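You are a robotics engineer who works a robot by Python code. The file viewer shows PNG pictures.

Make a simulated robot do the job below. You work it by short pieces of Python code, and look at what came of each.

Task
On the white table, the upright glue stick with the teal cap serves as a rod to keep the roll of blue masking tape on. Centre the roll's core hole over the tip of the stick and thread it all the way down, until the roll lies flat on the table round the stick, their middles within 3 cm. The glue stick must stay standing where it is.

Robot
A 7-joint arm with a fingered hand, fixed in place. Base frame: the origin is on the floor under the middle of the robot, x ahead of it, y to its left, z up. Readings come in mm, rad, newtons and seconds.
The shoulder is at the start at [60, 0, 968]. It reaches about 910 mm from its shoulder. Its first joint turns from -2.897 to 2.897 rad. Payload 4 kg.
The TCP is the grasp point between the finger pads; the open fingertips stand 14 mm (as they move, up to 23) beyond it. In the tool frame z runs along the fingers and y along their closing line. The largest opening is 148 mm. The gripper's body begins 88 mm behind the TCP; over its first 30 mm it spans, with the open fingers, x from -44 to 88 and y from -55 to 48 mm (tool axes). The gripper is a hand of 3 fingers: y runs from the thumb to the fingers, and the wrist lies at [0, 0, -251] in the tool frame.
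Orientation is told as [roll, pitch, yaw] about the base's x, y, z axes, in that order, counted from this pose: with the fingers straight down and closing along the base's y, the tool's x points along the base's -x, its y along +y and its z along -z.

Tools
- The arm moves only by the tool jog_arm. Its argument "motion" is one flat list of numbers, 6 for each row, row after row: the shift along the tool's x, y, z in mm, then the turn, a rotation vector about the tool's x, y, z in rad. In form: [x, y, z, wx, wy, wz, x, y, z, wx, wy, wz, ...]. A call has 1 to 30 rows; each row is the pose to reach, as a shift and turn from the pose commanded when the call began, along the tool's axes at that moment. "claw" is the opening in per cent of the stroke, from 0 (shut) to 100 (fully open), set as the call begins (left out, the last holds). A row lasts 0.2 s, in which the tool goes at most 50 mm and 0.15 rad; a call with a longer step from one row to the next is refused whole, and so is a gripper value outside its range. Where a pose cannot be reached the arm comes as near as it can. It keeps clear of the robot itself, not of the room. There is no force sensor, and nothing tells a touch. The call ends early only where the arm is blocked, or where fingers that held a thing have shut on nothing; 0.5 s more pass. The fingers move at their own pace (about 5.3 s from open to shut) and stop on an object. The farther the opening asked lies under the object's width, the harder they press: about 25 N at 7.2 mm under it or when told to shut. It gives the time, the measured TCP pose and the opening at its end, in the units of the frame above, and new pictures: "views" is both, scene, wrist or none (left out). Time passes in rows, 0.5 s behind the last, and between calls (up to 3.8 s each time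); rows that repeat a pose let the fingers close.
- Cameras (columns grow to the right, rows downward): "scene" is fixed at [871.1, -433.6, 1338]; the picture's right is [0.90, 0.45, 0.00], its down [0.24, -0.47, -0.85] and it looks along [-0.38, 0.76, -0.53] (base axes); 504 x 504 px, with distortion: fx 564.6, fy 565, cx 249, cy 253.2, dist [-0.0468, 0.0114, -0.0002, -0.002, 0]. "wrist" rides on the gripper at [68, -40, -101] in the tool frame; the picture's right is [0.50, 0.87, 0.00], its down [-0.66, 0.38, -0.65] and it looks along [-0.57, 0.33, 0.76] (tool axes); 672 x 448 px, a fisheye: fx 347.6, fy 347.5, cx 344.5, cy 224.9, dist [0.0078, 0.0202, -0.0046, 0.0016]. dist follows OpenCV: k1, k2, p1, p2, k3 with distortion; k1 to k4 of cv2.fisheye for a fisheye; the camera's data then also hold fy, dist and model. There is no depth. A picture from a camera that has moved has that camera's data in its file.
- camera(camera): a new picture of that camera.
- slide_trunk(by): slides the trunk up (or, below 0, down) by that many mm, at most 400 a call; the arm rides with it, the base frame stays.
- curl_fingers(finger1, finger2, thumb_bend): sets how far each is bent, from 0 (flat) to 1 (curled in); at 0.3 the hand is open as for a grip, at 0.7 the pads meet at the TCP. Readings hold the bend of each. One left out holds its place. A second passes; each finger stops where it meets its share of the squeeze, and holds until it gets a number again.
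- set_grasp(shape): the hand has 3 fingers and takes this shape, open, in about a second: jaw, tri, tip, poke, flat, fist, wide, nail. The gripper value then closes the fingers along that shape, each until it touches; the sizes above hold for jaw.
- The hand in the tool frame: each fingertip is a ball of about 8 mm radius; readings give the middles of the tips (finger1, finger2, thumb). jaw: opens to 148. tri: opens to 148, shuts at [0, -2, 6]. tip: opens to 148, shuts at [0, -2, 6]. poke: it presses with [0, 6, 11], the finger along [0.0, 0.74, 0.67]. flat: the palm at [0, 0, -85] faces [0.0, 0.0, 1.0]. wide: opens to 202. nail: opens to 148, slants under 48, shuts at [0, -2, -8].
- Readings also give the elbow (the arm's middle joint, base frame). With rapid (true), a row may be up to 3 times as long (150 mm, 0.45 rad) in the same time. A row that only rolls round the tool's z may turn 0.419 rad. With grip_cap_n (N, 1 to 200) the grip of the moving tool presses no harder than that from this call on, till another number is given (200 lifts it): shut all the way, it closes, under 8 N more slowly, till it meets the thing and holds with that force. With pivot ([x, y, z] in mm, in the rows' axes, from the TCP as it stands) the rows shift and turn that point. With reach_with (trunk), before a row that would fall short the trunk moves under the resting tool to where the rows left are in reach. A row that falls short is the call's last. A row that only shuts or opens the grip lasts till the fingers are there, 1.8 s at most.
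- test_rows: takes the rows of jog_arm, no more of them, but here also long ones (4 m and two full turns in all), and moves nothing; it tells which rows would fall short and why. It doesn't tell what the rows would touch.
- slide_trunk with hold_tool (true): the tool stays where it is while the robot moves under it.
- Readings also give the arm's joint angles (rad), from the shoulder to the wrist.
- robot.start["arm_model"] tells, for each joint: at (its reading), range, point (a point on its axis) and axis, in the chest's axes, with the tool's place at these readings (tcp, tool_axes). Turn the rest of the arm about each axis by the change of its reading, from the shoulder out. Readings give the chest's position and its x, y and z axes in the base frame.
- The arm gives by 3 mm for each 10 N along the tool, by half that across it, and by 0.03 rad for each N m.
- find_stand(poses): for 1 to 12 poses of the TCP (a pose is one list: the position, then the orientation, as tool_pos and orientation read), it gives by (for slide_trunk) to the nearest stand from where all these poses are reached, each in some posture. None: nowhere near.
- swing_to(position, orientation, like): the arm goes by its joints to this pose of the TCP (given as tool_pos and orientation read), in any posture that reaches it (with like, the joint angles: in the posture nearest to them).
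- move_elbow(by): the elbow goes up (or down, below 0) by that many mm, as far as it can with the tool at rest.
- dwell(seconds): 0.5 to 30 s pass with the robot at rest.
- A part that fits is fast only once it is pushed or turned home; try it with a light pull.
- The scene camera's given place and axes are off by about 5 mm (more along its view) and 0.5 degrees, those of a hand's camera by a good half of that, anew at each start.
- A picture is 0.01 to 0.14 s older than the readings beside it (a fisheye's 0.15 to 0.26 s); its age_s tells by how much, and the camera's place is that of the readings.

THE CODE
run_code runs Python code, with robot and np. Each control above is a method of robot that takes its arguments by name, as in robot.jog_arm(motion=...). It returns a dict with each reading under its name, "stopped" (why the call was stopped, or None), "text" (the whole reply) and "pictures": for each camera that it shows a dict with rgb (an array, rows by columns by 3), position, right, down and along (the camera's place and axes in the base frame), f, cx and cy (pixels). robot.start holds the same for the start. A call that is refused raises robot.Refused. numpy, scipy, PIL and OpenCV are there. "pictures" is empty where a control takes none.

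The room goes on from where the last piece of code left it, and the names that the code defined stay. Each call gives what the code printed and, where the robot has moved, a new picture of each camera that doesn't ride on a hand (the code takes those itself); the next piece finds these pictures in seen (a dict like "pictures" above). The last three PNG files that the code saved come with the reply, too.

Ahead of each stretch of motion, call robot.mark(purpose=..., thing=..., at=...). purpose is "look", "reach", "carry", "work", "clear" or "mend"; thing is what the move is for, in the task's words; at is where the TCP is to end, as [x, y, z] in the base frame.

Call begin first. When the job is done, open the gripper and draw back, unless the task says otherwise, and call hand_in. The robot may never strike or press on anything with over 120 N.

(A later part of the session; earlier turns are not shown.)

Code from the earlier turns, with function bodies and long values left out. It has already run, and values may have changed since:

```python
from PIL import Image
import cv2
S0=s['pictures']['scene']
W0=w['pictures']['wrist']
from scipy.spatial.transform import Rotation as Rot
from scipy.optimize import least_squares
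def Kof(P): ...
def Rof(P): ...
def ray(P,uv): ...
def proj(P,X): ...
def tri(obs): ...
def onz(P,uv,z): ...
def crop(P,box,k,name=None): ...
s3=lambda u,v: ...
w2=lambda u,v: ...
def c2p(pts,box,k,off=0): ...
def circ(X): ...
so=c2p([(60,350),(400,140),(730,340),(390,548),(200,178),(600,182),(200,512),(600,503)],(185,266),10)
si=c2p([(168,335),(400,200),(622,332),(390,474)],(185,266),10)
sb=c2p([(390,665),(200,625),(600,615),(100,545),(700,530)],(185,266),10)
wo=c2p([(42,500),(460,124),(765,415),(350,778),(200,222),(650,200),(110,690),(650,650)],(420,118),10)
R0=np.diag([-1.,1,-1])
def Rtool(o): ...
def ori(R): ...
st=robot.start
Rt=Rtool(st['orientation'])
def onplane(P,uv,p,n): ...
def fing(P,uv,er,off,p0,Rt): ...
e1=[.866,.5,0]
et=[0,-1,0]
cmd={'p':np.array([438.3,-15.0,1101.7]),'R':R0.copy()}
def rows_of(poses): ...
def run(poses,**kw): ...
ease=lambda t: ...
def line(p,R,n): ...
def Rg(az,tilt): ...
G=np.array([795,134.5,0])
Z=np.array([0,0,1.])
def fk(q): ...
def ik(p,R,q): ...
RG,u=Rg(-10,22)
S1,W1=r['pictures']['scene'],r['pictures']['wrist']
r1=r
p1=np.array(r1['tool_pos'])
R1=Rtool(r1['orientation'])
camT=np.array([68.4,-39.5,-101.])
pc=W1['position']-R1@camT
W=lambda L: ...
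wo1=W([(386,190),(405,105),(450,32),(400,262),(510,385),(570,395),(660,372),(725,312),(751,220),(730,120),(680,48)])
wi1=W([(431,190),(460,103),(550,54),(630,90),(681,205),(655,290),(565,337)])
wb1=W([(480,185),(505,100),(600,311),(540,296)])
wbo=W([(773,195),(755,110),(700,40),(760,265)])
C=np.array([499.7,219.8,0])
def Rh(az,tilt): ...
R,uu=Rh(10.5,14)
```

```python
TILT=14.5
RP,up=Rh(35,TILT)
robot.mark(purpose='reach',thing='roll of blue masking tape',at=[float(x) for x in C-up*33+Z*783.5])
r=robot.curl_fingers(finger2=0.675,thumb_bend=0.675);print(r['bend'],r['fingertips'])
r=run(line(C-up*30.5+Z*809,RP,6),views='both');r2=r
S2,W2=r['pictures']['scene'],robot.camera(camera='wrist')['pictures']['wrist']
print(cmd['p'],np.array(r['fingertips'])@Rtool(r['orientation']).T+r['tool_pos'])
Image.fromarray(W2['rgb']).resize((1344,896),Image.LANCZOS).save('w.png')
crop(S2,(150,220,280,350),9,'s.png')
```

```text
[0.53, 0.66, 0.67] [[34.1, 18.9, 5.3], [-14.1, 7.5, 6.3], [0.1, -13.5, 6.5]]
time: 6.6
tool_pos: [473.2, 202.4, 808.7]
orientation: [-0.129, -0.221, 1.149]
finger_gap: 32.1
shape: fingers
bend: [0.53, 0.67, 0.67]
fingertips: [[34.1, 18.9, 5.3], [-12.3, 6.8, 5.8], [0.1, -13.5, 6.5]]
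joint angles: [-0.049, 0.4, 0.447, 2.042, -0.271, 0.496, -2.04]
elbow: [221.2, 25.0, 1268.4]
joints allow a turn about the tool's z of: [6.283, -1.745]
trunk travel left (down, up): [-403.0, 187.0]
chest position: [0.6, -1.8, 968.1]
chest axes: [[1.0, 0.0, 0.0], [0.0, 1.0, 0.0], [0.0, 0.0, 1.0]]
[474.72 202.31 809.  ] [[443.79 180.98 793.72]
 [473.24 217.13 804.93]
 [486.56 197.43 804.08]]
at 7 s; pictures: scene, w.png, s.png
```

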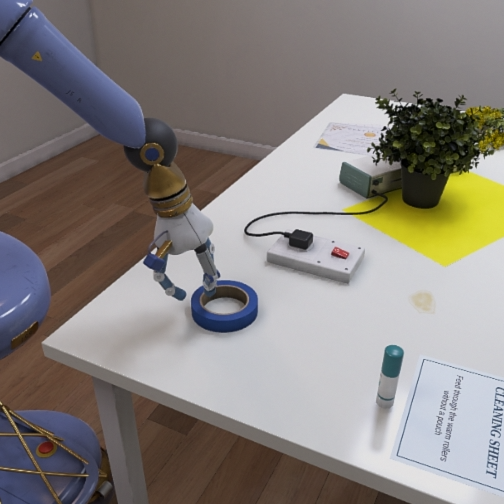

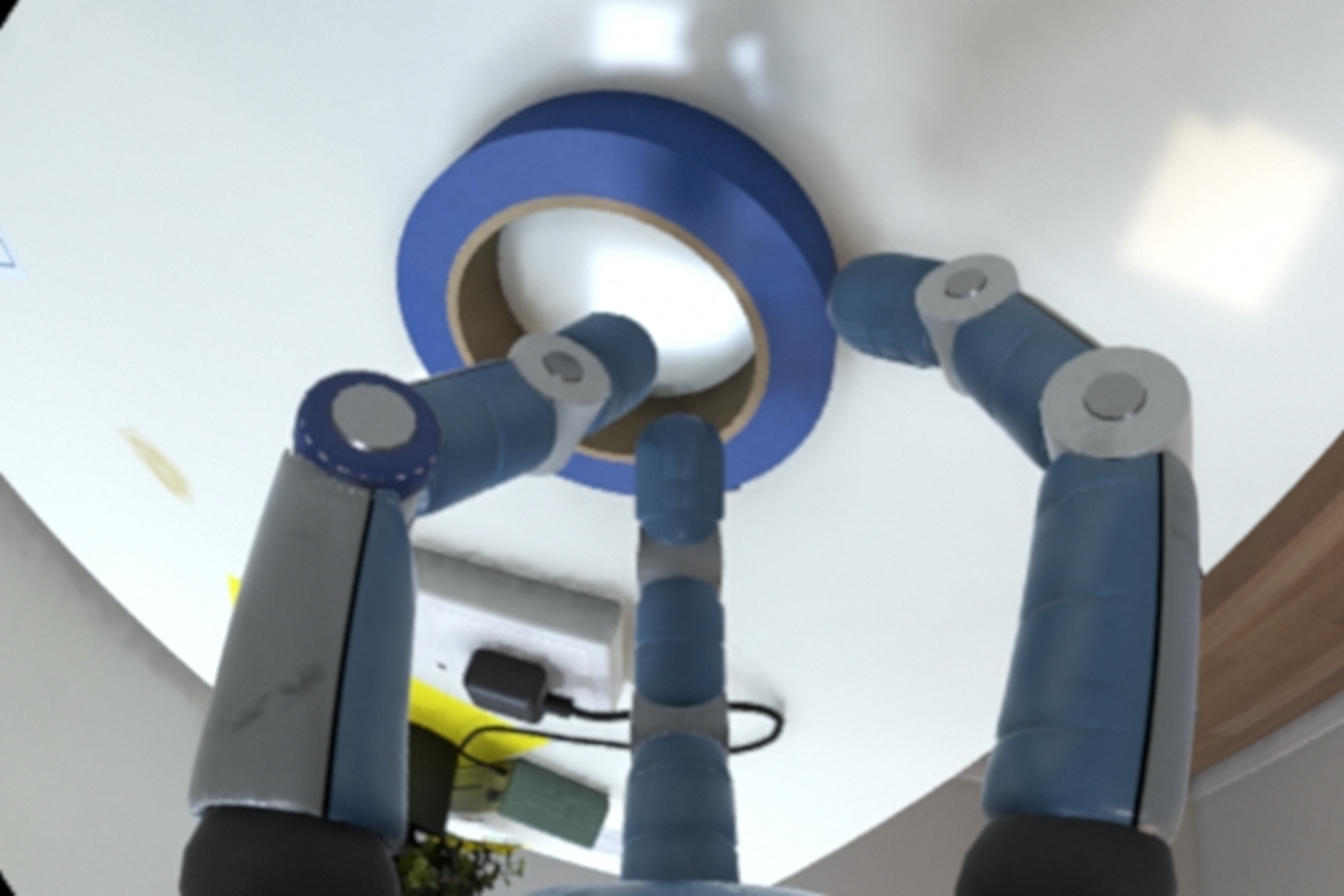

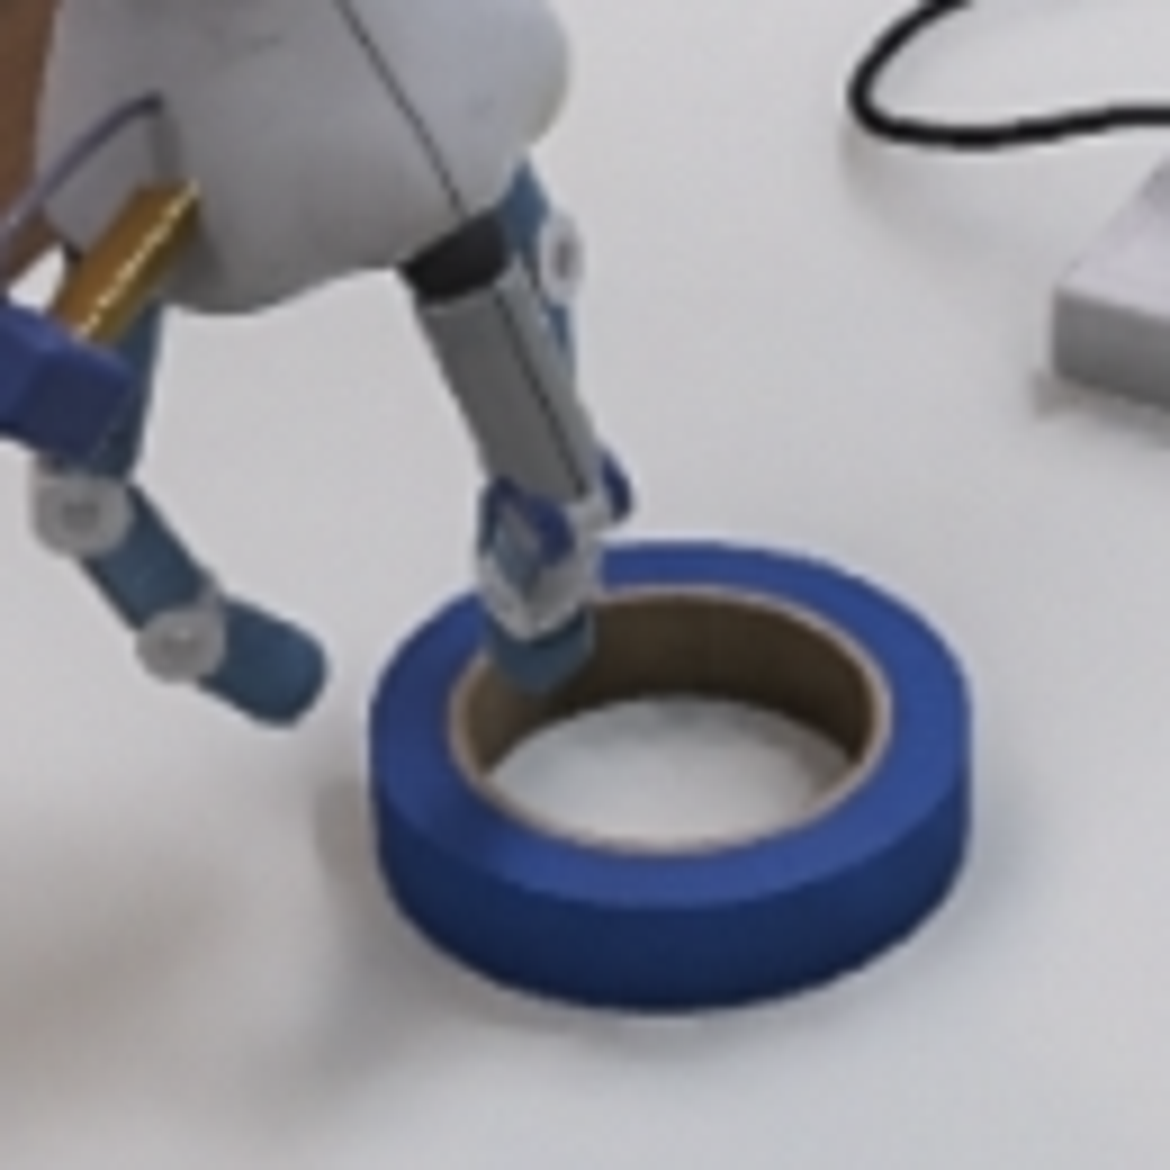

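```python
def camAt(P,p,R,du=-3.0):
    Q=dict(P);Q['position']=p+R@camT;M=np.array([[.5,.866,0],[-.6555,.3785,-.6535],[-.566,.3268,.7569]])@R.T
    Q['right'],Q['down'],Q['along']=M;Q['cx']=P['cx']+du;return Q
wo2=W([(397,275),(420,198),(470,151),(575,128),(680,149),(770,215),(835,350),(800,447),(740,486),(610,490),(415,348)])
wi2=W([(458,300),(490,236),(575,206),(660,226),(730,290),(756,355),(735,420),(610,452)])
wb2=W([(498,255),(515,312),(670,397),(725,380)]);wbo2=W([(610,90),(520,112),(700,110),(790,178),(830,250)])
for Q in (W2,camAt(W2,cmd['p'],cmd['R'])):
  for z in (780,782,784): print(z,circ(onz(Q,wo2,z)),circ(onz(Q,wi2,z)))
  for z in (756,758,760): print(z,circ(onz(Q,wb2,z))[:2],np.linalg.norm(onz(Q,wbo2,z)[:,:2]-circ(onz(Q,wo2,782))[0],axis=1))
T=np.array(r2['fingertips'])@cmd['R'].T+cmd['p'];c=circ(onz(Q,wo2,782))[0];print(T,np.linalg.norm(T[:,:2]-c,axis=1))
print(tri([(W1,w2(100,305)),(W2,w2(157,463)),(W0,w2(848,595)),(S0,s3(1268,905))]))
```

```text
780 (array([499.5, 218.1]), np.float64(54.8), array([-0.1, -0.2,  0.1,  0. ,  0.6, -0.3, -0.4, -0.1,  0.4, -0.1,  0.1])) (array([499.7, 218.1]), np.float64(37.3), array([-0.1, -0.4,  0.3,  0.6, -0.5, -0.2,  0. ,  0.2]))
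782 (array([498.8, 216.2]), np.float64(53.9), array([-0.1, -0.2,  0.1,  0. ,  0.6, -0.3, -0.4, -0.1,  0.4, -0.1,  0.1])) (array([499. , 216.2]), np.float64(36.6), array([-0.1, -0.4,  0.3,  0.6, -0.4, -0.2,  0. ,  0.2]))
784 (array([498.2, 214.4]), np.float64(53.0), array([-0.1, -0.2,  0.1,  0. ,  0.6, -0.3, -0.4, -0.1,  0.4, -0.1,  0.1])) (array([498.3, 214.4]), np.float64(36.0), array([-0.1, -0.4,  0.3,  0.6, -0.4, -0.2,  0. ,  0.2]))
756 (array([499.4, 218.5]), np.float64(37.3)) [52.65 52.89 52.11 51.57 51.91]
758 (array([498.8, 217. ]), np.float64(36.8)) [53.33 53.12 52.97 52.31 52.31]
760 (array([498.3, 215.5]), np.float64(36.3)) [54.01 53.39 53.82 53.07 52.74]
780 (array([499.8, 215.6]), np.float64(53.8), array([-0.1, -0. ,  0.3,  0.1,  0.5, -0.5, -0.4,  0.1,  0.6, -0.2, -0.2])) (array([500.1, 215.7]), np.float64(36.5), array([-0.1, -0.3,  0.3,  0.5, -0.5, -0.2,  0.2,  0.1]))
782 (array([499.1, 213.8]), np.float64(52.9), array([-0.1, -0. ,  0.3,  0.1,  0.4, -0.5, -0.4,  0.1,  0.6, -0.2, -0.2])) (array([499.4, 213.8]), np.float64(35.9), array([-0.1, -0.3,  0.3,  0.5, -0.5, -0.2,  0.2,  0.1]))
784 (array([498.5, 212. ]), np.float64(51.9), array([-0.1, -0. ,  0.3,  0.1,  0.4, -0.5, -0.4,  0.1,  0.6, -0.2, -0.2])) (array([498.8, 212. ]), np.float64(35.3), array([-0.1, -0.3,  0.3,  0.5, -0.5, -0.2,  0.2,  0.1]))
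756 (array([499.4, 216.1]), np.float64(36.9)) [51.64 51.96 51.04 50.51 50.99]
758 (array([498.9, 214.6]), np.float64(36.3)) [52.31 52.2  51.88 51.24 51.37]
760 (array([498.4, 213.1]), np.float64(35.8)) [52.99 52.47 52.72 51.97 51.76]
[[445.28 180.86 794.11]
 [474.75 217.03 805.2 ]
 [488.07 197.32 804.38]] [63.1  24.56 19.83]
(array([794.22, 389.43, 758.21]), [np.float64(1.7216914466392121), np.float64(1.1297297163674105), np.float64(2.692628964780461), np.float64(1.227122519657141)])
at 7 s; pictures: none, as the robot has not moved
```

```python
im=Image.new('RGB',(1500,1000))
im.paste(crop(W0,(110,70,172,132),8),(0,0));im.paste(crop(W0,(515,70,577,132),8),(500,0));im.paste(crop(W0,(310,290,372,352),8),(1000,0))
im.paste(crop(W1,(215,120,277,182),8),(0,500));im.paste(crop(W1,(405,120,467,182),8),(500,500));im.paste(crop(W1,(310,240,372,302),8),(1000,500));im.save('a.png')
crop(W2,(270,145,380,255),9,'b.png')
print(W2['position'],camAt(W2,cmd['p'],cmd['R'])['position'],Rtool(r2['orientation']).T@(W2['position']-r2['tool_pos']))
```

```text
[459.5 110.  898.1] [461.92 109.84 896.9 ] [  68.13  -38.88 -102.79]
at 7 s; pictures: a.png, b.png
```

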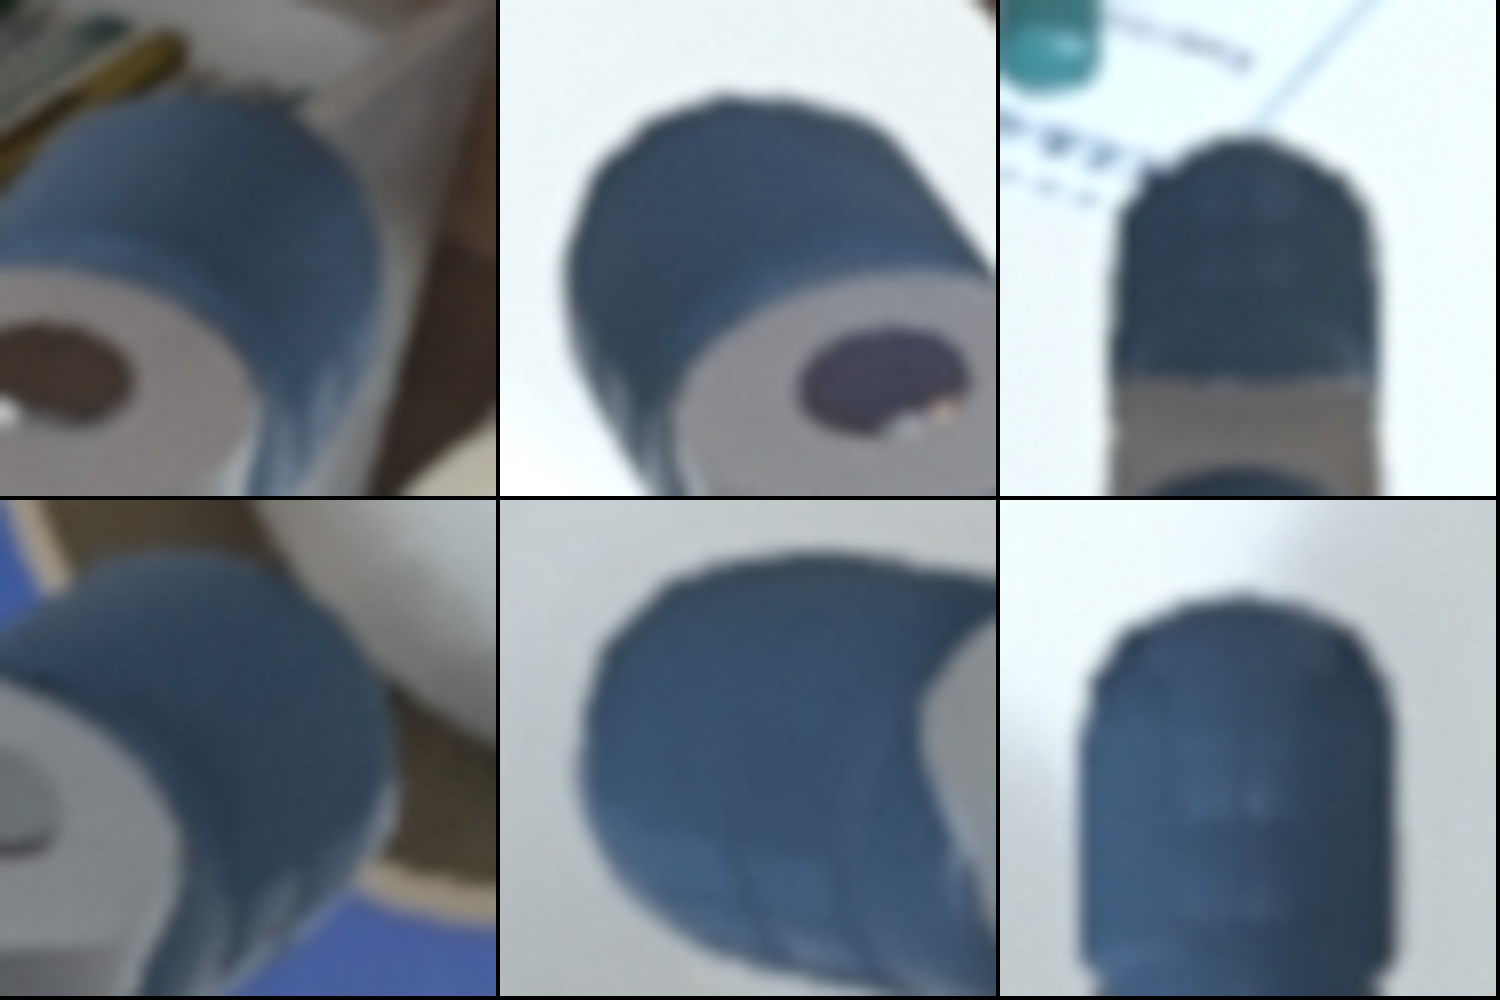

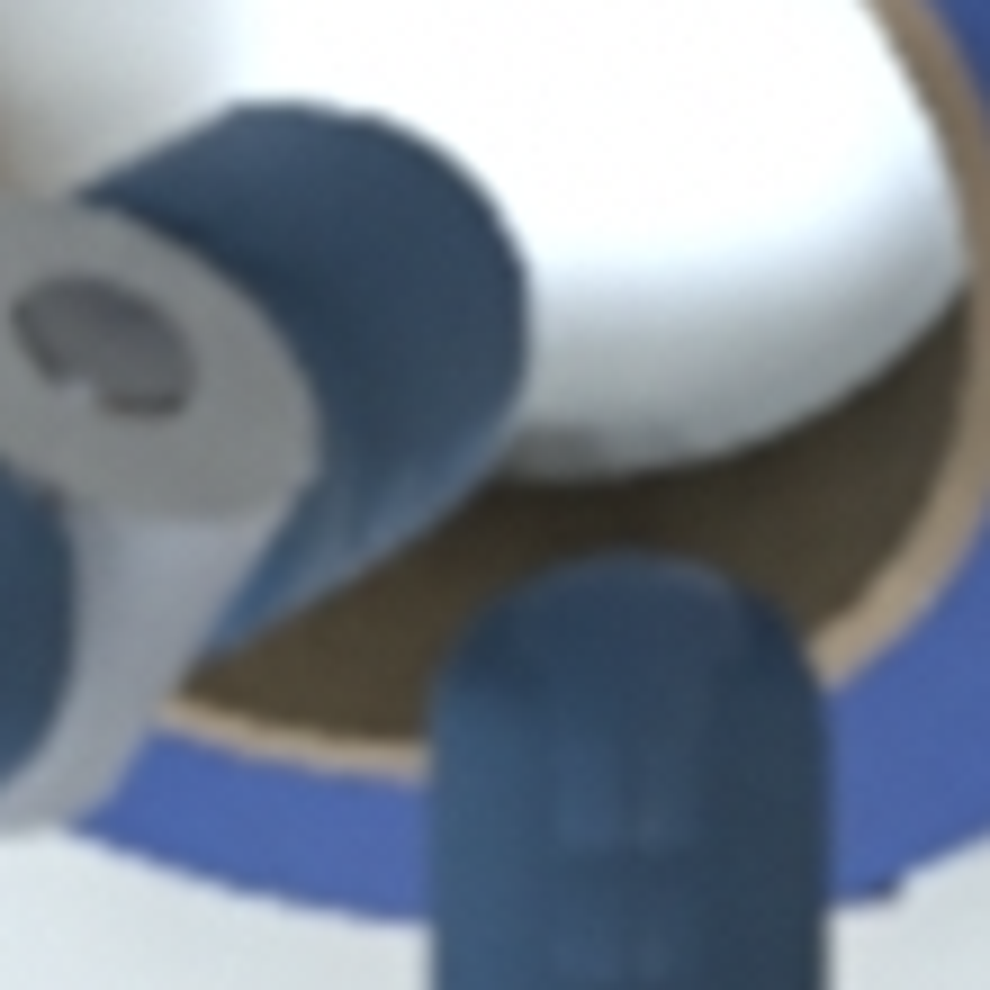

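```python
def cc(pts,box,ox,oy,k=8):
    p=np.array(pts,float)-[ox,oy];return (p+.5)/k-.5+box
tipobs=[(st['fingertips'][2],cc([(235,92),(335,155),(383,265)],(110,70),0,0)),
(st['fingertips'][0],cc([(730,92),(612,152),(565,270)],(515,70),500,0)),
(st['fingertips'][1],cc([(1250,135),(1150,178),(1345,178),(1118,250),(1378,250)],(310,290),1000,0)),
(r1['fingertips'][2],cc([(280,572),(350,645),(395,750)],(215,120),0,500)),
(r1['fingertips'][0],cc([(680,580),(605,655),(580,765)],(405,120),500,500)),
(r1['fingertips'][1],cc([(1240,596),(1128,636),(1355,636),(1082,745),(1396,745)],(310,240),1000,500)),
(r2['fingertips'][2],cc([(380,117),(475,185),(530,310)],(270,145),0,0,9)),
(r2['fingertips'][1],cc([(635,550),(490,605),(775,605),(430,745),(832,745)],(270,145),0,0,9))]
Mn=np.array([[.5,.866,0],[-.6555,.3785,-.6535],[-.566,.3268,.7569]])
Ws=[(W0,np.array([438.3,-15,1101.7]),R0),(W1,C*0+[437.99,226.79,830],RG),(W2,cmd['p'].copy(),RP)]
base=[]
for (P,pc_,Rc),rr in zip(Ws,(st,r1,r2)):
    Rm=Rot.from_matrix([Rof(P).T@Mn,Rtool(rr['orientation']),Rc]).mean().as_matrix()
    pm=(P['position']-(Rof(P).T@Mn)@camT+np.array(rr['tool_pos'])+pc_)/3;base.append((pm,Rm))
def wcam(x,p,R):
    Q=dict(W0);Q['position']=p+R@(camT+x[0:3]);Q['right'],Q['down'],Q['along']=Mn@Rot.from_rotvec(x[3:6]).as_matrix().T@R.T;return Q
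def scam(x):
    Q=dict(S0);Q['position']=S0['position']+x[6:9];Q['right'],Q['down'],Q['along']=Rof(S0)@Rot.from_rotvec(x[9:12]).as_matrix().T;return Q
def cams(x): return [wcam(x,b[0]+x[12+6*i:15+6*i],Rot.from_rotvec(x[15+6*i:18+6*i]).as_matrix()@b[1]) for i,b in enumerate(base)],scam(x)
def res(x):
    Q,S=cams(x);cx,cy,zt,zb,Ro,Ri,rt=x[30:37];o=[x[0:3]/3,x[3:6]/.006,x[6:9]/5,x[9:12]/.009]
    for i in range(3): o+=[x[12+6*i:15+6*i]/.8,x[15+6*i:18+6*i]/.002]
    for P,uv,z,rad,sg in [(S,so,zt,Ro,1),(S,si,zt,Ri,1),(S,sb,zb,Ro,1),(Q[0],wo,zt,Ro,1),(Q[1],wo1,zt,Ro,.8),(Q[1],wi1,zt,Ri,.5),(Q[1],wb1,zb,Ri,.6),(Q[1],wbo,zb,Ro,.7),(Q[2],wo2,zt,Ro,.5),(Q[2],wi2,zt,Ri,.5),(Q[2],wb2,zb,Ri,.6),(Q[2],wbo2,zb,Ro,.6)]:
        o.append((np.linalg.norm(onz(P,uv,z)[:,:2]-[cx,cy],axis=1)-rad)/sg)
    H=wcam(x,np.zeros(3),np.eye(3))
    for t,uv in tipobs: o.append((np.linalg.norm(np.cross(ray(H,uv),np.array(t)-H['position']),axis=1)-rt)/.6)
    for a,b in [((1338,800),(925,632)),((1271,1077),(720,570)),((1190,1367),(542,508)),((1268,905),(848,595))]:
        o.append((onz(S,s3(*a),zb)-onz(Q[0],w2(*b),zb))[0,:2]/3)
    for i,rr,k,uv in [(0,st,0,cc([(246,845)],(0,0),0,0,6)),(0,st,1,cc([(833,975)],(0,0),0,0,6)),(0,st,2,cc([(28,1170)],(0,0),0,0,6)),(1,r1,0,cc([(421,682)],(100,160),0,0,6)),(1,r1,2,cc([(658,622)],(100,160),0,0,6)),(2,r2,0,cc([(280,675)],(150,220),0,0,9))]:
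        X=base[i][0]+x[12+6*i:15+6*i]+base[i][1]@rr['fingertips'][k];o.append((proj(S,X)-uv)[0]/.7)
    return np.concatenate(o)
x0=np.r_[np.zeros(30),500,218,782,758,55,37.5,8.3]
sol=least_squares(res,x0,x_scale='jac');XC=sol.x;sd=np.sqrt(np.diag(np.linalg.inv(sol.jac.T@sol.jac)))
print(2*sol.cost,len(sol.fun),XC[:3],XC[3:6]*57.3,XC[6:9],XC[9:12]*57.3,XC[12:30],XC[30:],sd[30:],sep='\n')
Q,SC=cams(XC)
T=np.array(r2['fingertips'])@base[2][1].T+base[2][0]+XC[24:27];print(T,np.linalg.norm(T[:,:2]-XC[30:32],axis=1),base[2][0]+XC[24:27]-cmd['p'])
print(tri([(SC,s3(1182,1052)),(Q[0],w2(631,593))]),tri([(SC,s3(1154,1207)),(Q[0],w2(636,515))]))
```

```text
87.04881843868657
159
[-2.63  2.47  3.54]
[-0.12  0.26 -0.31]
[-1.68  3.19  2.41]
[-0.35 -0.37 -0.  ]
[-0.56  0.57  0.03  0.    0.    0.   -0.02 -0.49 -0.92 -0.    0.   -0.
  0.62 -0.16  0.83 -0.   -0.    0.  ]
[500.64 222.77 774.31 750.39  55.37  37.81   8.35]
[0.61 0.79 0.9  1.   0.24 0.2  0.19]
[[444.63 180.87 795.26]
 [474.04 217.06 806.45]
 [487.38 197.37 805.62]] [69.95 27.2  28.66] [-0.7   0.02  1.23]
(array([795.28, 141.91, 844.12]), [np.float64(1.2113646420045934), np.float64(1.211364642004565)]) (array([796.62, 141.66, 750.7 ]), [np.float64(0.06783273555191345), np.float64(0.06783273555187638)])
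at 7 s; pictures: none, as the robot has not moved
```

```python
C=np.array([500.8,222.5,0]);G=np.array([796,141.8,0]);TZ=750.4
a=cmd['p'].copy()
way=[(C-up*31.5+Z*805,RP),(C-up*30.5+Z*797,RP),(C-up*30.5+Z*788,RP),(C-up*31+Z*781,RP),(C-up*31.5+Z*776.5,RP),(C-up*32+Z*775,RP)]
r=run(way,grip_cap_n=14,views='both');r3=r
S3,W3=r['pictures']['scene'],robot.camera(camera='wrist')['pictures']['wrist']
print(cmd['p'],np.array(r['fingertips'])@Rtool(r['orientation']).T+r['tool_pos'])
def pose(P,rr):
    Rm=Rot.from_matrix([Rof(P).T@Mn,Rtool(rr['orientation']),cmd['R']]).mean().as_matrix()
    return (P['position']-(Rof(P).T@Mn)@camT+np.array(rr['tool_pos'])+cmd['p'])/3,Rm
th=np.linspace(0,2*np.pi,60)
def ring(c,r_,z): return np.c_[c[0]+r_*np.cos(th),c[1]+r_*np.sin(th),z+0*th]
def overlay(P,Q,rings,box,k,name):
    im=np.array(crop(P,box,k))
    for X in rings:
        for q in (proj(Q,X)-box[:2]+.5)*k-.5: cv2.circle(im,(int(round(q[0])),int(round(q[1]))),2,(255,0,0),-1)
    Image.fromarray(im).save(name)
P3=pose(W3,r3);RR=[ring(XC[30:32],55.4,774.3),ring(XC[30:32],37.8,774.3),ring(XC[30:32],55.4,750.4)]
overlay(W3,wcam(XC,*P3),RR,(0,0,672,448),2,'w.png');overlay(S3,SC,RR,(150,220,280,350),9,'s.png')
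```

```text
time: 8.0
tool_pos: [474.8, 205.5, 775.1]
orientation: [-0.131, -0.221, 1.151]
finger_gap: 32.0
shape: fingers
bend: [0.53, 0.67, 0.67]
fingertips: [[34.1, 18.9, 5.3], [-12.3, 6.8, 5.8], [0.1, -13.5, 6.5]]
joint angles: [-0.105, 0.475, 0.391, 2.059, -0.335, 0.403, -1.983]
elbow: [239.8, 32.9, 1249.0]
joints allow a turn about the tool's z of: [6.283, -1.745]
trunk travel left (down, up): [-403.0, 187.0]
chest position: [0.6, -1.7, 968.1]
chest axes: [[1.0, 0.0, 0.0], [0.0, 1.0, -0.0001], [0.0, 0.0001, 1.0]]
[474.59 204.15 775.  ] [[445.45 184.02 760.09]
 [474.82 220.23 771.32]
 [488.18 200.55 770.51]]
at 8 s; pictures: scene, w.png, s.png
```

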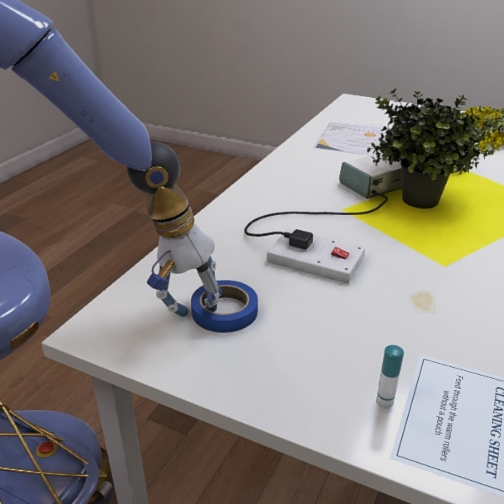

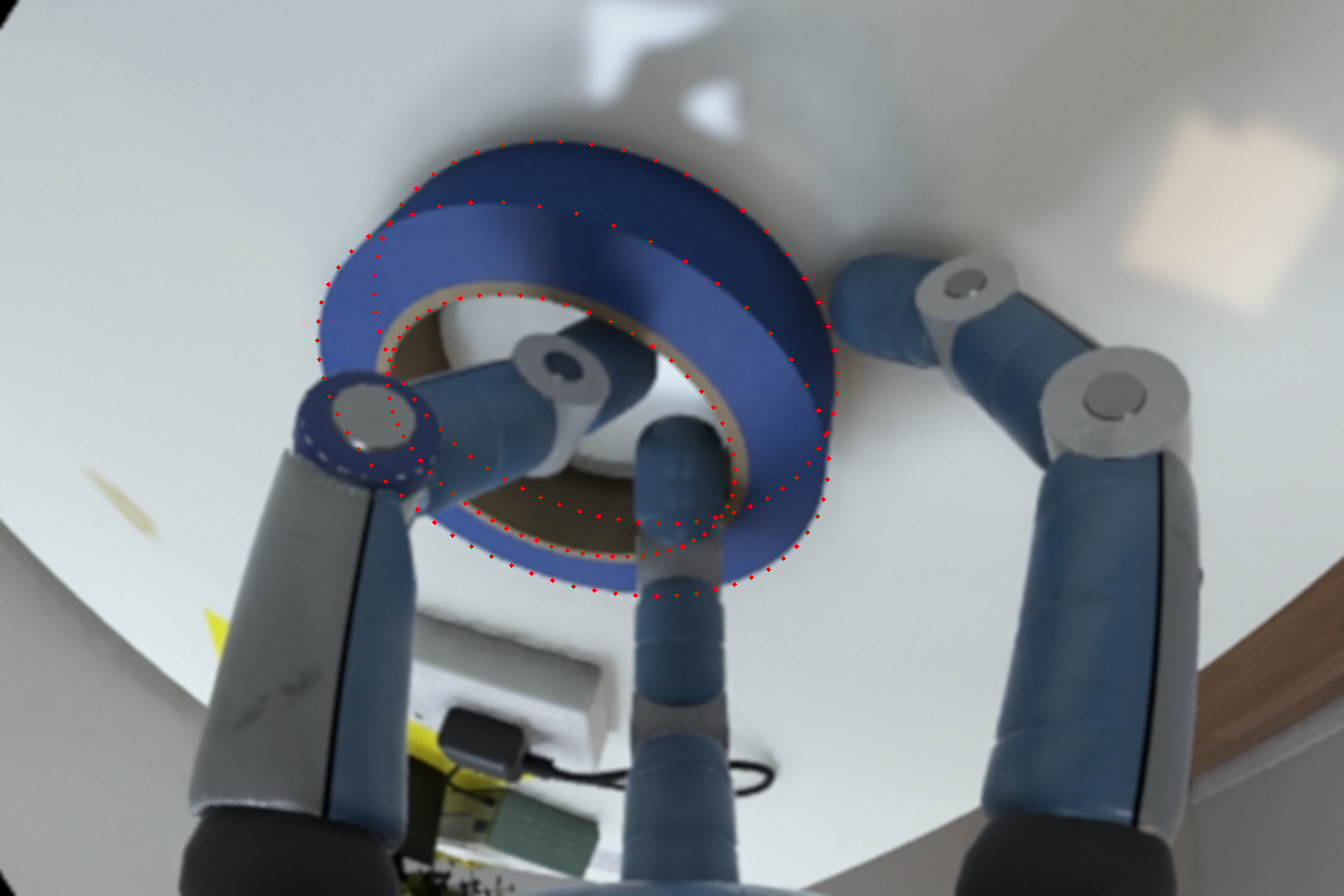

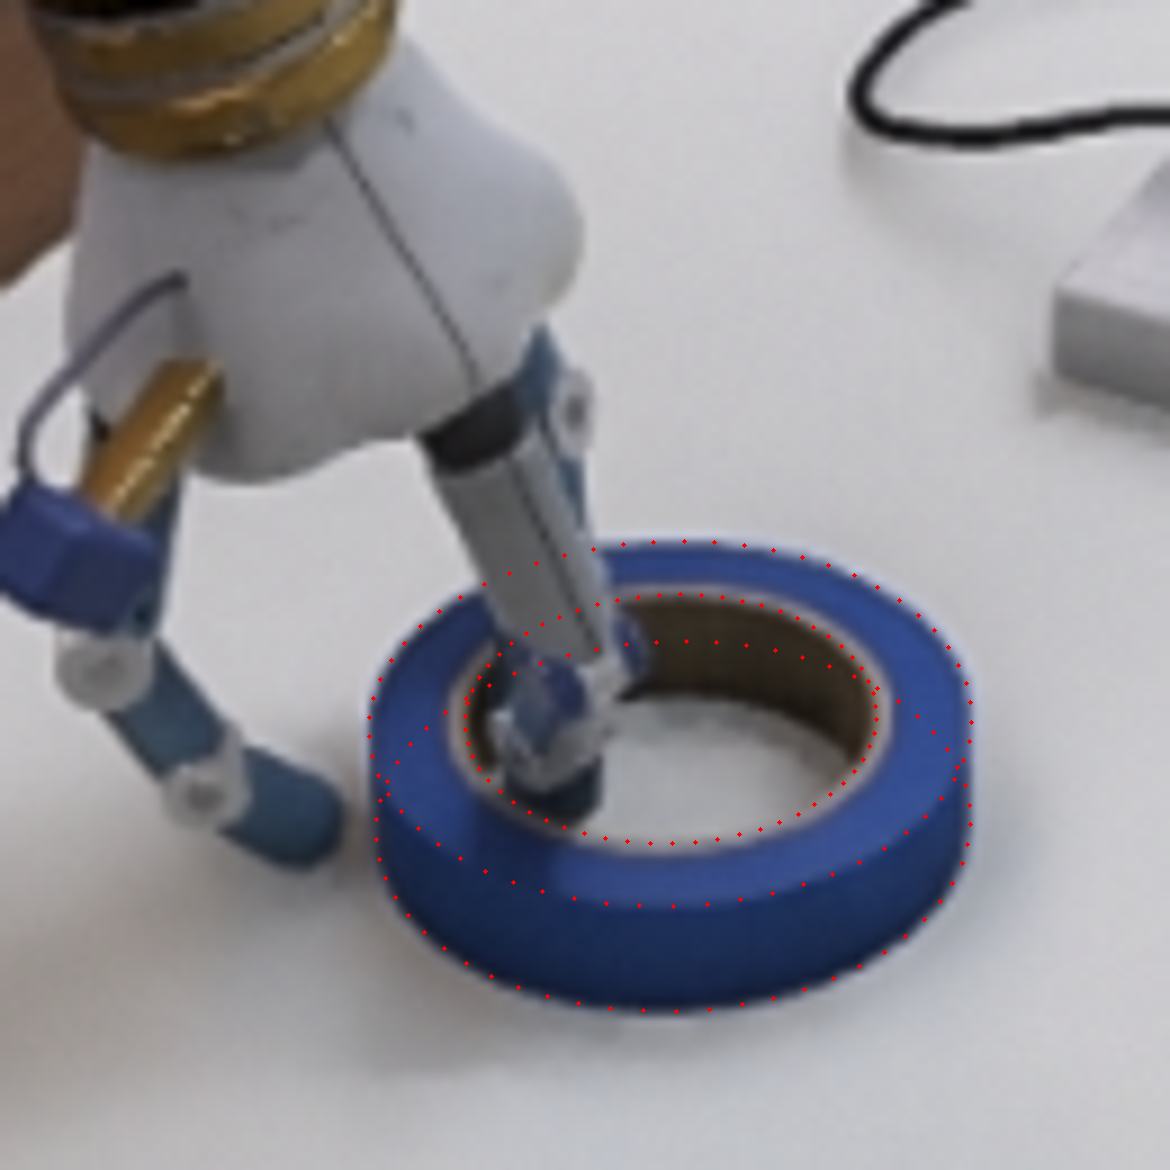

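```python
r=robot.curl_fingers(finger1=0.7);print(r['text']);r4=r
S4,W4=robot.camera(camera='scene')['pictures']['scene'],robot.camera(camera='wrist')['pictures']['wrist']
overlay(W4,wcam(XC,*P3),RR,(0,0,672,448),2,'w.png');overlay(S4,SC,RR,(150,220,280,350),9,'s.png')
```

```text
time: 9.2
tool_pos: [474.3, 204.9, 775.9]
orientation: [-0.128, -0.217, 1.153]
finger_gap: 21.7
shape: fingers
bend: [0.58, 0.67, 0.67]
fingertips: [[23.4, 13.5, 10.9], [-12.9, 6.2, 6.4], [-0.1, -14.1, 7.1]]
joint angles: [-0.103, 0.473, 0.393, 2.058, -0.332, 0.412, -1.984]
elbow: [239.8, 32.9, 1249.0]
trunk travel left (down, up): [-403.0, 187.0]
chest position: [0.4, -1.8, 968.2]
chest axes: [[1.0, 0.0, 0.0003], [0.0, 1.0, 0.0], [-0.0003, 0.0, 1.0]]
at 9 s; pictures: scene, w.png, s.png
```

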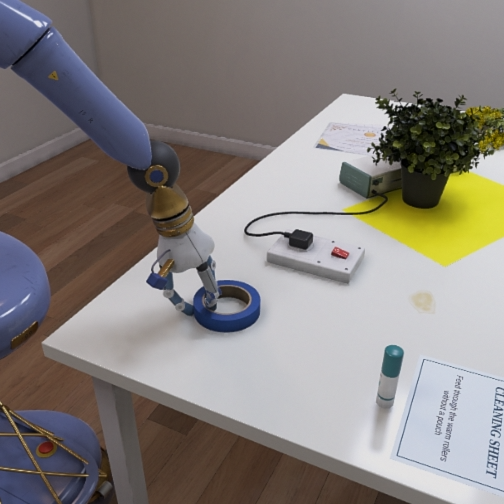

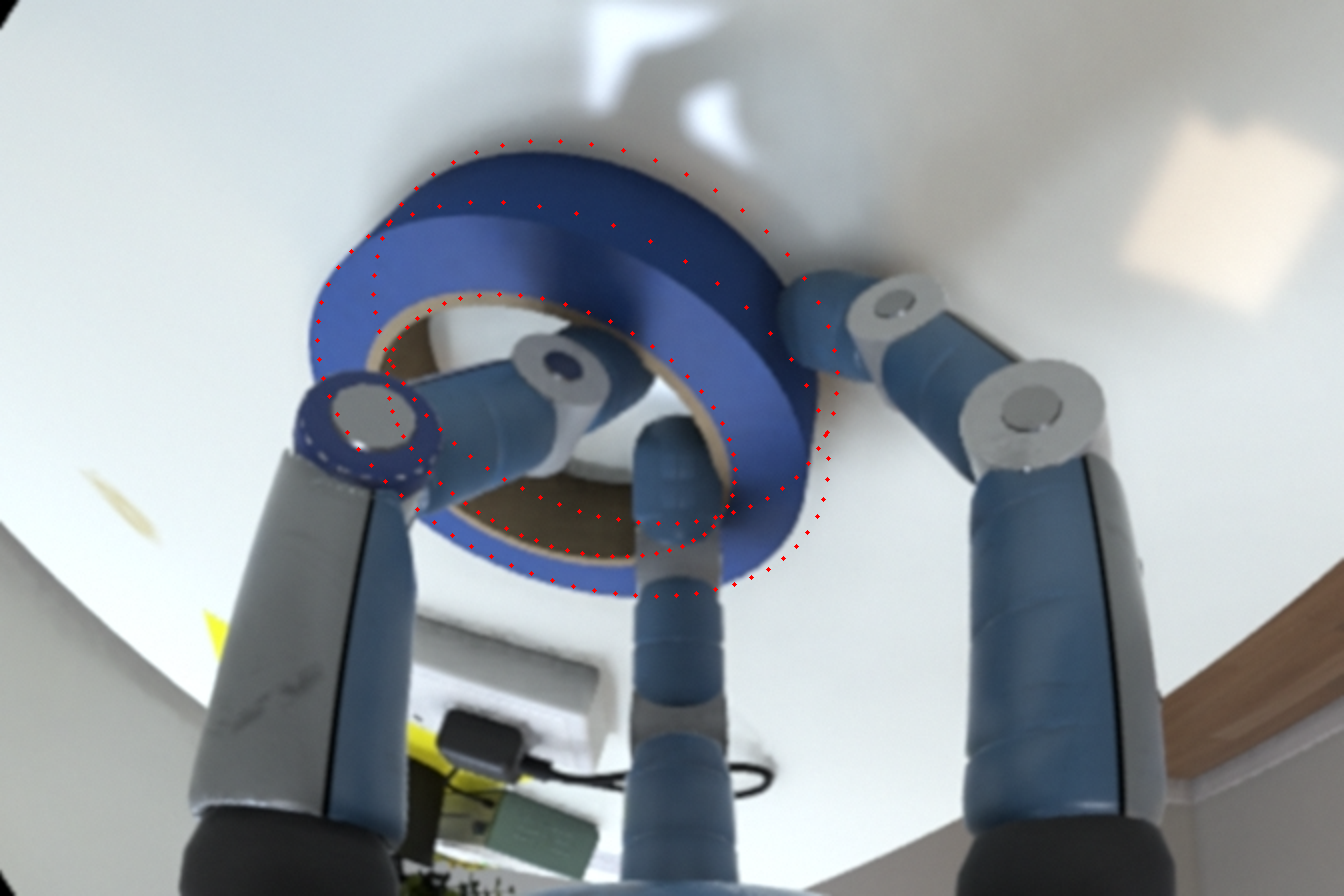

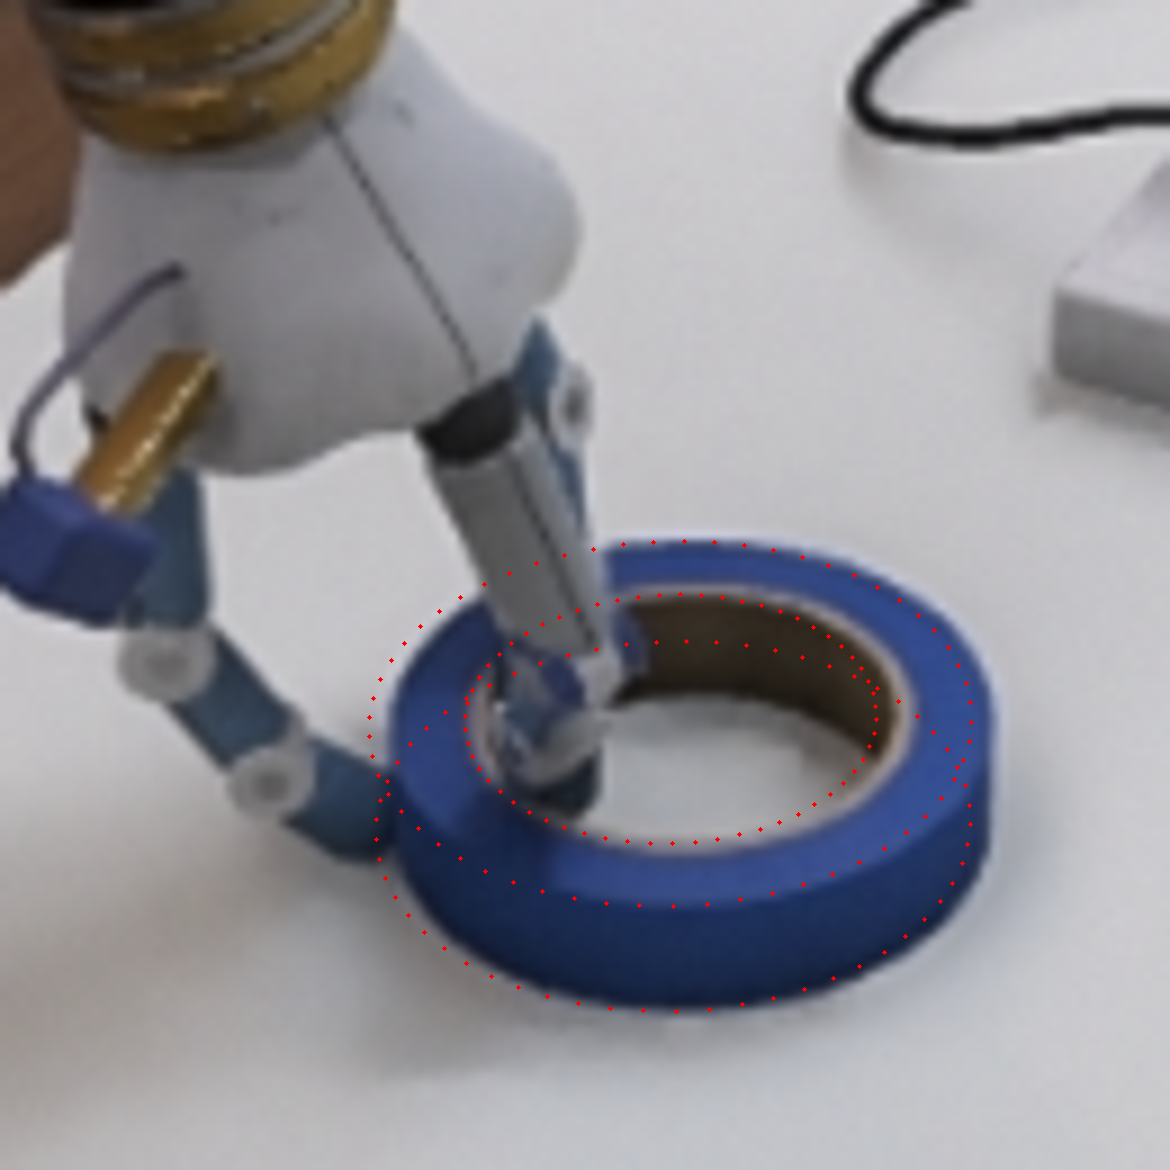

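```python
RS,us=Rh(11,TILT)
robot.mark(purpose='carry',thing='roll of blue masking tape',at=[float(x) for x in G-us*41+Z*776])
a=cmd['p'].copy()
r=run([(a+Z*h,RP) for h in (3,9,16,20)],views='both');r5=r
S5,W5=r['pictures']['scene'],robot.camera(camera='wrist')['pictures']['wrist']
P5=pose(W5,r5);c=XC[30:32]+up[:2]*4
RR=[ring(c,55.4,774.3+19),ring(c,37.8,774.3+19),ring(c,55.4,750.4+19)]
overlay(W5,wcam(XC,*P5),RR,(0,0,672,448),2,'w.png');overlay(S5,SC,RR,(150,220,280,350),9,'s.png')
```

```text
time: 10.4
tool_pos: [474.4, 203.9, 796.0]
orientation: [-0.13, -0.219, 1.153]
finger_gap: 21.2
shape: fingers
bend: [0.58, 0.67, 0.68]
fingertips: [[24.4, 13.7, 11.0], [-10.7, 7.7, 5.5], [0.2, -13.0, 6.2]]
joint angles: [-0.068, 0.433, 0.429, 2.049, -0.302, 0.459, -2.012]
elbow: [230.4, 24.9, 1258.2]
joints allow a turn about the tool's z of: [6.283, -1.745]
trunk travel left (down, up): [-403.0, 187.0]
chest position: [0.6, -1.8, 968.1]
chest axes: [[1.0, 0.0, 0.0], [0.0, 1.0, 0.0], [0.0, 0.0, 1.0]]
at 10 s; pictures: scene, w.png, s.png
```

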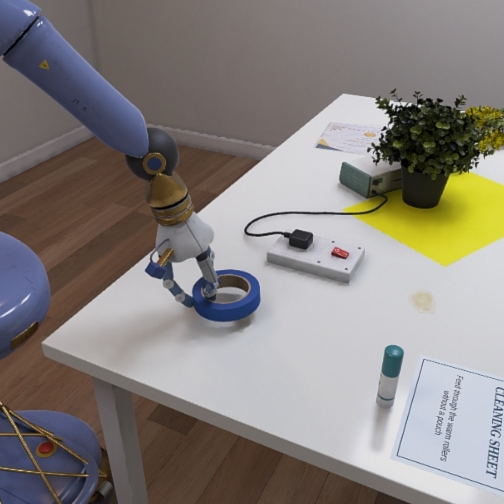

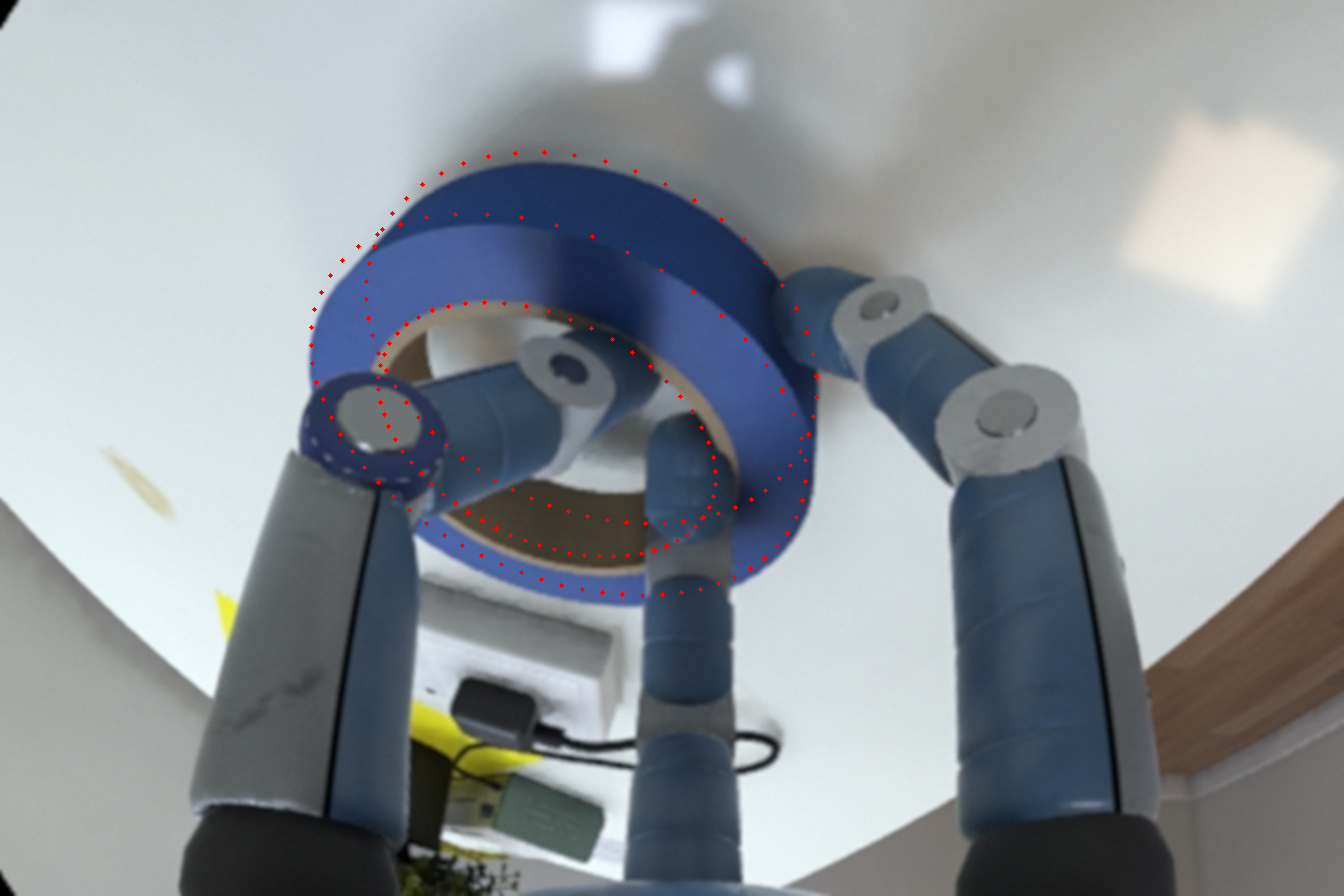

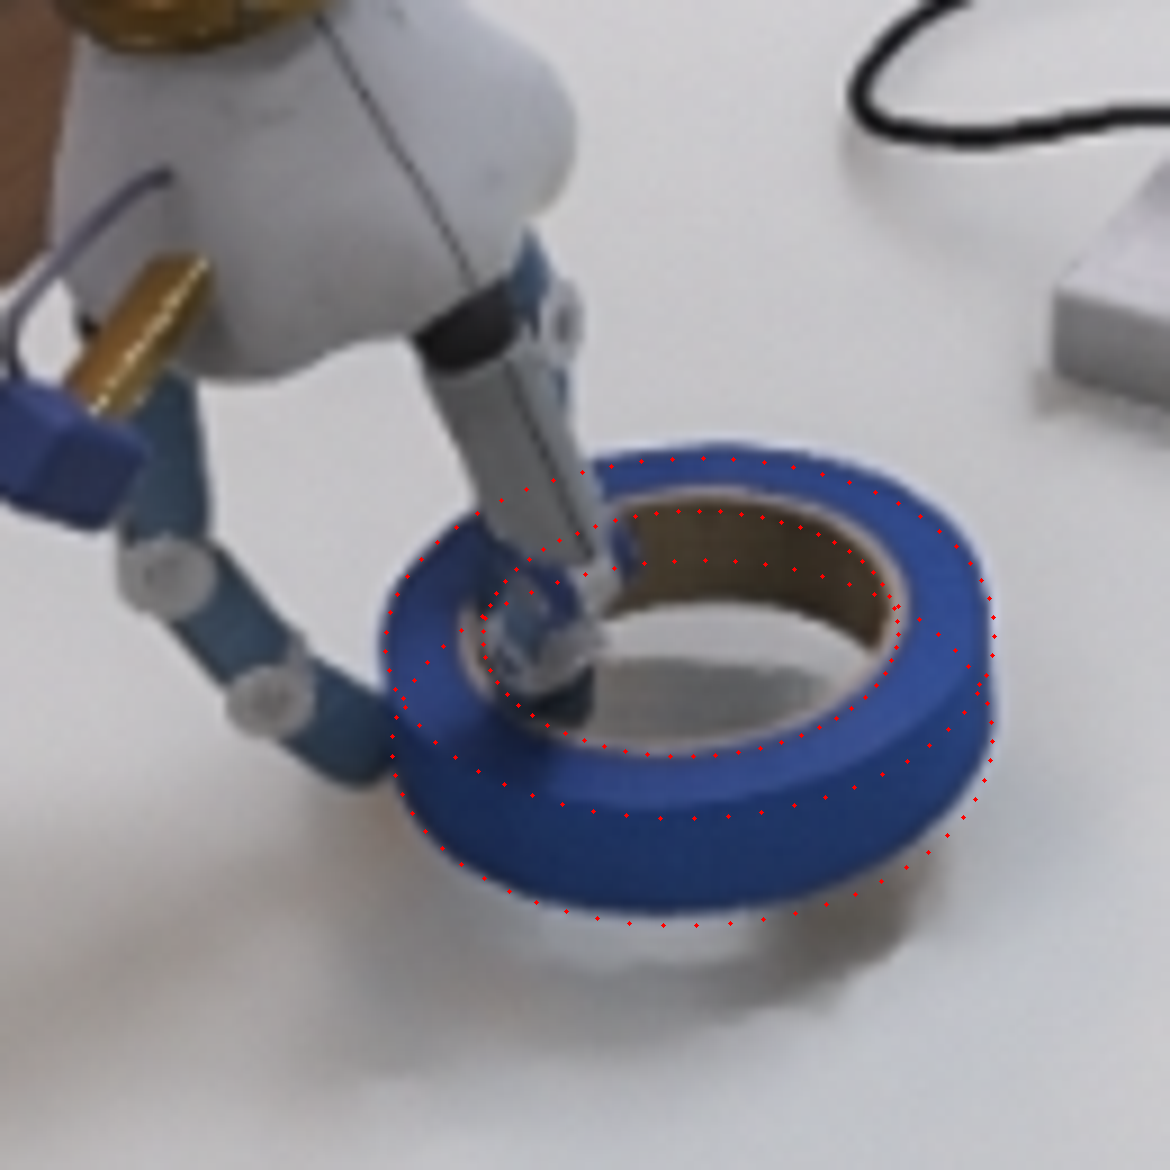

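```python
from scipy.ndimage import map_coordinates,gaussian_filter
rr=robot.camera(camera='wrist');W6=rr['pictures']['wrist'];print(rr.get('time'),rr.get('fingertips'))
S6=robot.camera(camera='scene')['pictures']['scene']
d=np.abs(gaussian_filter(W6['rgb'].astype(float)-W5['rgb'],(1,1,0))).mean(2);print(d[70:310,150:420].mean(),np.percentile(d[70:310,150:420],99))
def fitroll(obs,c0):
    def f(x):
        n=np.array([x[3],x[4],1.]);n/=np.linalg.norm(n);o=[]
        for P,uv,h,rad,sg in obs:
            c=x[:3]+n*h;d=ray(P,uv);X=P['position']+d*(((c-P['position'])@n)/(d@n))[:,None]
            o.append((np.linalg.norm(X-c,axis=1)-rad)/sg)
        return np.concatenate(o)
    s=least_squares(f,np.r_[c0,0,0],x_scale='jac');return s.x,np.sqrt(np.mean(s.fun**2))
Q5=wcam(XC,*P5);b=(150,220)
obs=[(Q5,W([(310,372),(335,292),(400,237),(490,224),(600,243),(700,295),(770,365),(813,470),(790,550),(640,605),(530,592),(450,556)]),24,55.4,1),
(Q5,W([(450,181),(540,162),(640,178),(720,220),(775,272)]),0,55.4,1),(Q5,W([(440,325),(490,313),(540,316),(480,532),(550,559),(620,568)]),24,37.8,1),(Q5,W([(428,345),(560,486),(620,493)]),0,37.8,1),
(SC,cc([(379,650),(440,535),(720,440),(900,490),(985,600),(850,765),(650,808),(480,768)],b,0,0,9),24,55.4,1.5),(SC,cc([(500,885),(660,915),(850,875),(960,785)],b,0,0,9),0,55.4,1.5)]
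x,e=fitroll(obs,[504,225,772]);print(x,e,np.degrees(x[3:]@up[:2]),np.degrees(x[3:]@[-up[1],up[0]]))
n=np.r_[x[3:],1];n/=np.linalg.norm(n);T=np.array(r5['fingertips'])@P5[1].T+P5[0]-x[:3];print(T@n,np.linalg.norm(np.cross(T,n),axis=1))
cT=RP.T@(x[:3]-cmd['p']);nT=RP.T@n;print(x[:3]-cmd['p'],(x[:3]-cmd['p'])@up)
```

```text
None None
0.3825289771140574 0.9364247161544321
[502.82 227.05 771.02  -0.04  -0.03] 0.5115733229313841 -3.127562913203282 0.014004411377536868
[ 9.93 21.95 21.44] [60.85 30.62 31.39]
[ 28.24  22.9  -23.98] 36.265361724264416
at 10 s; pictures: none, as the robot has not moved
```

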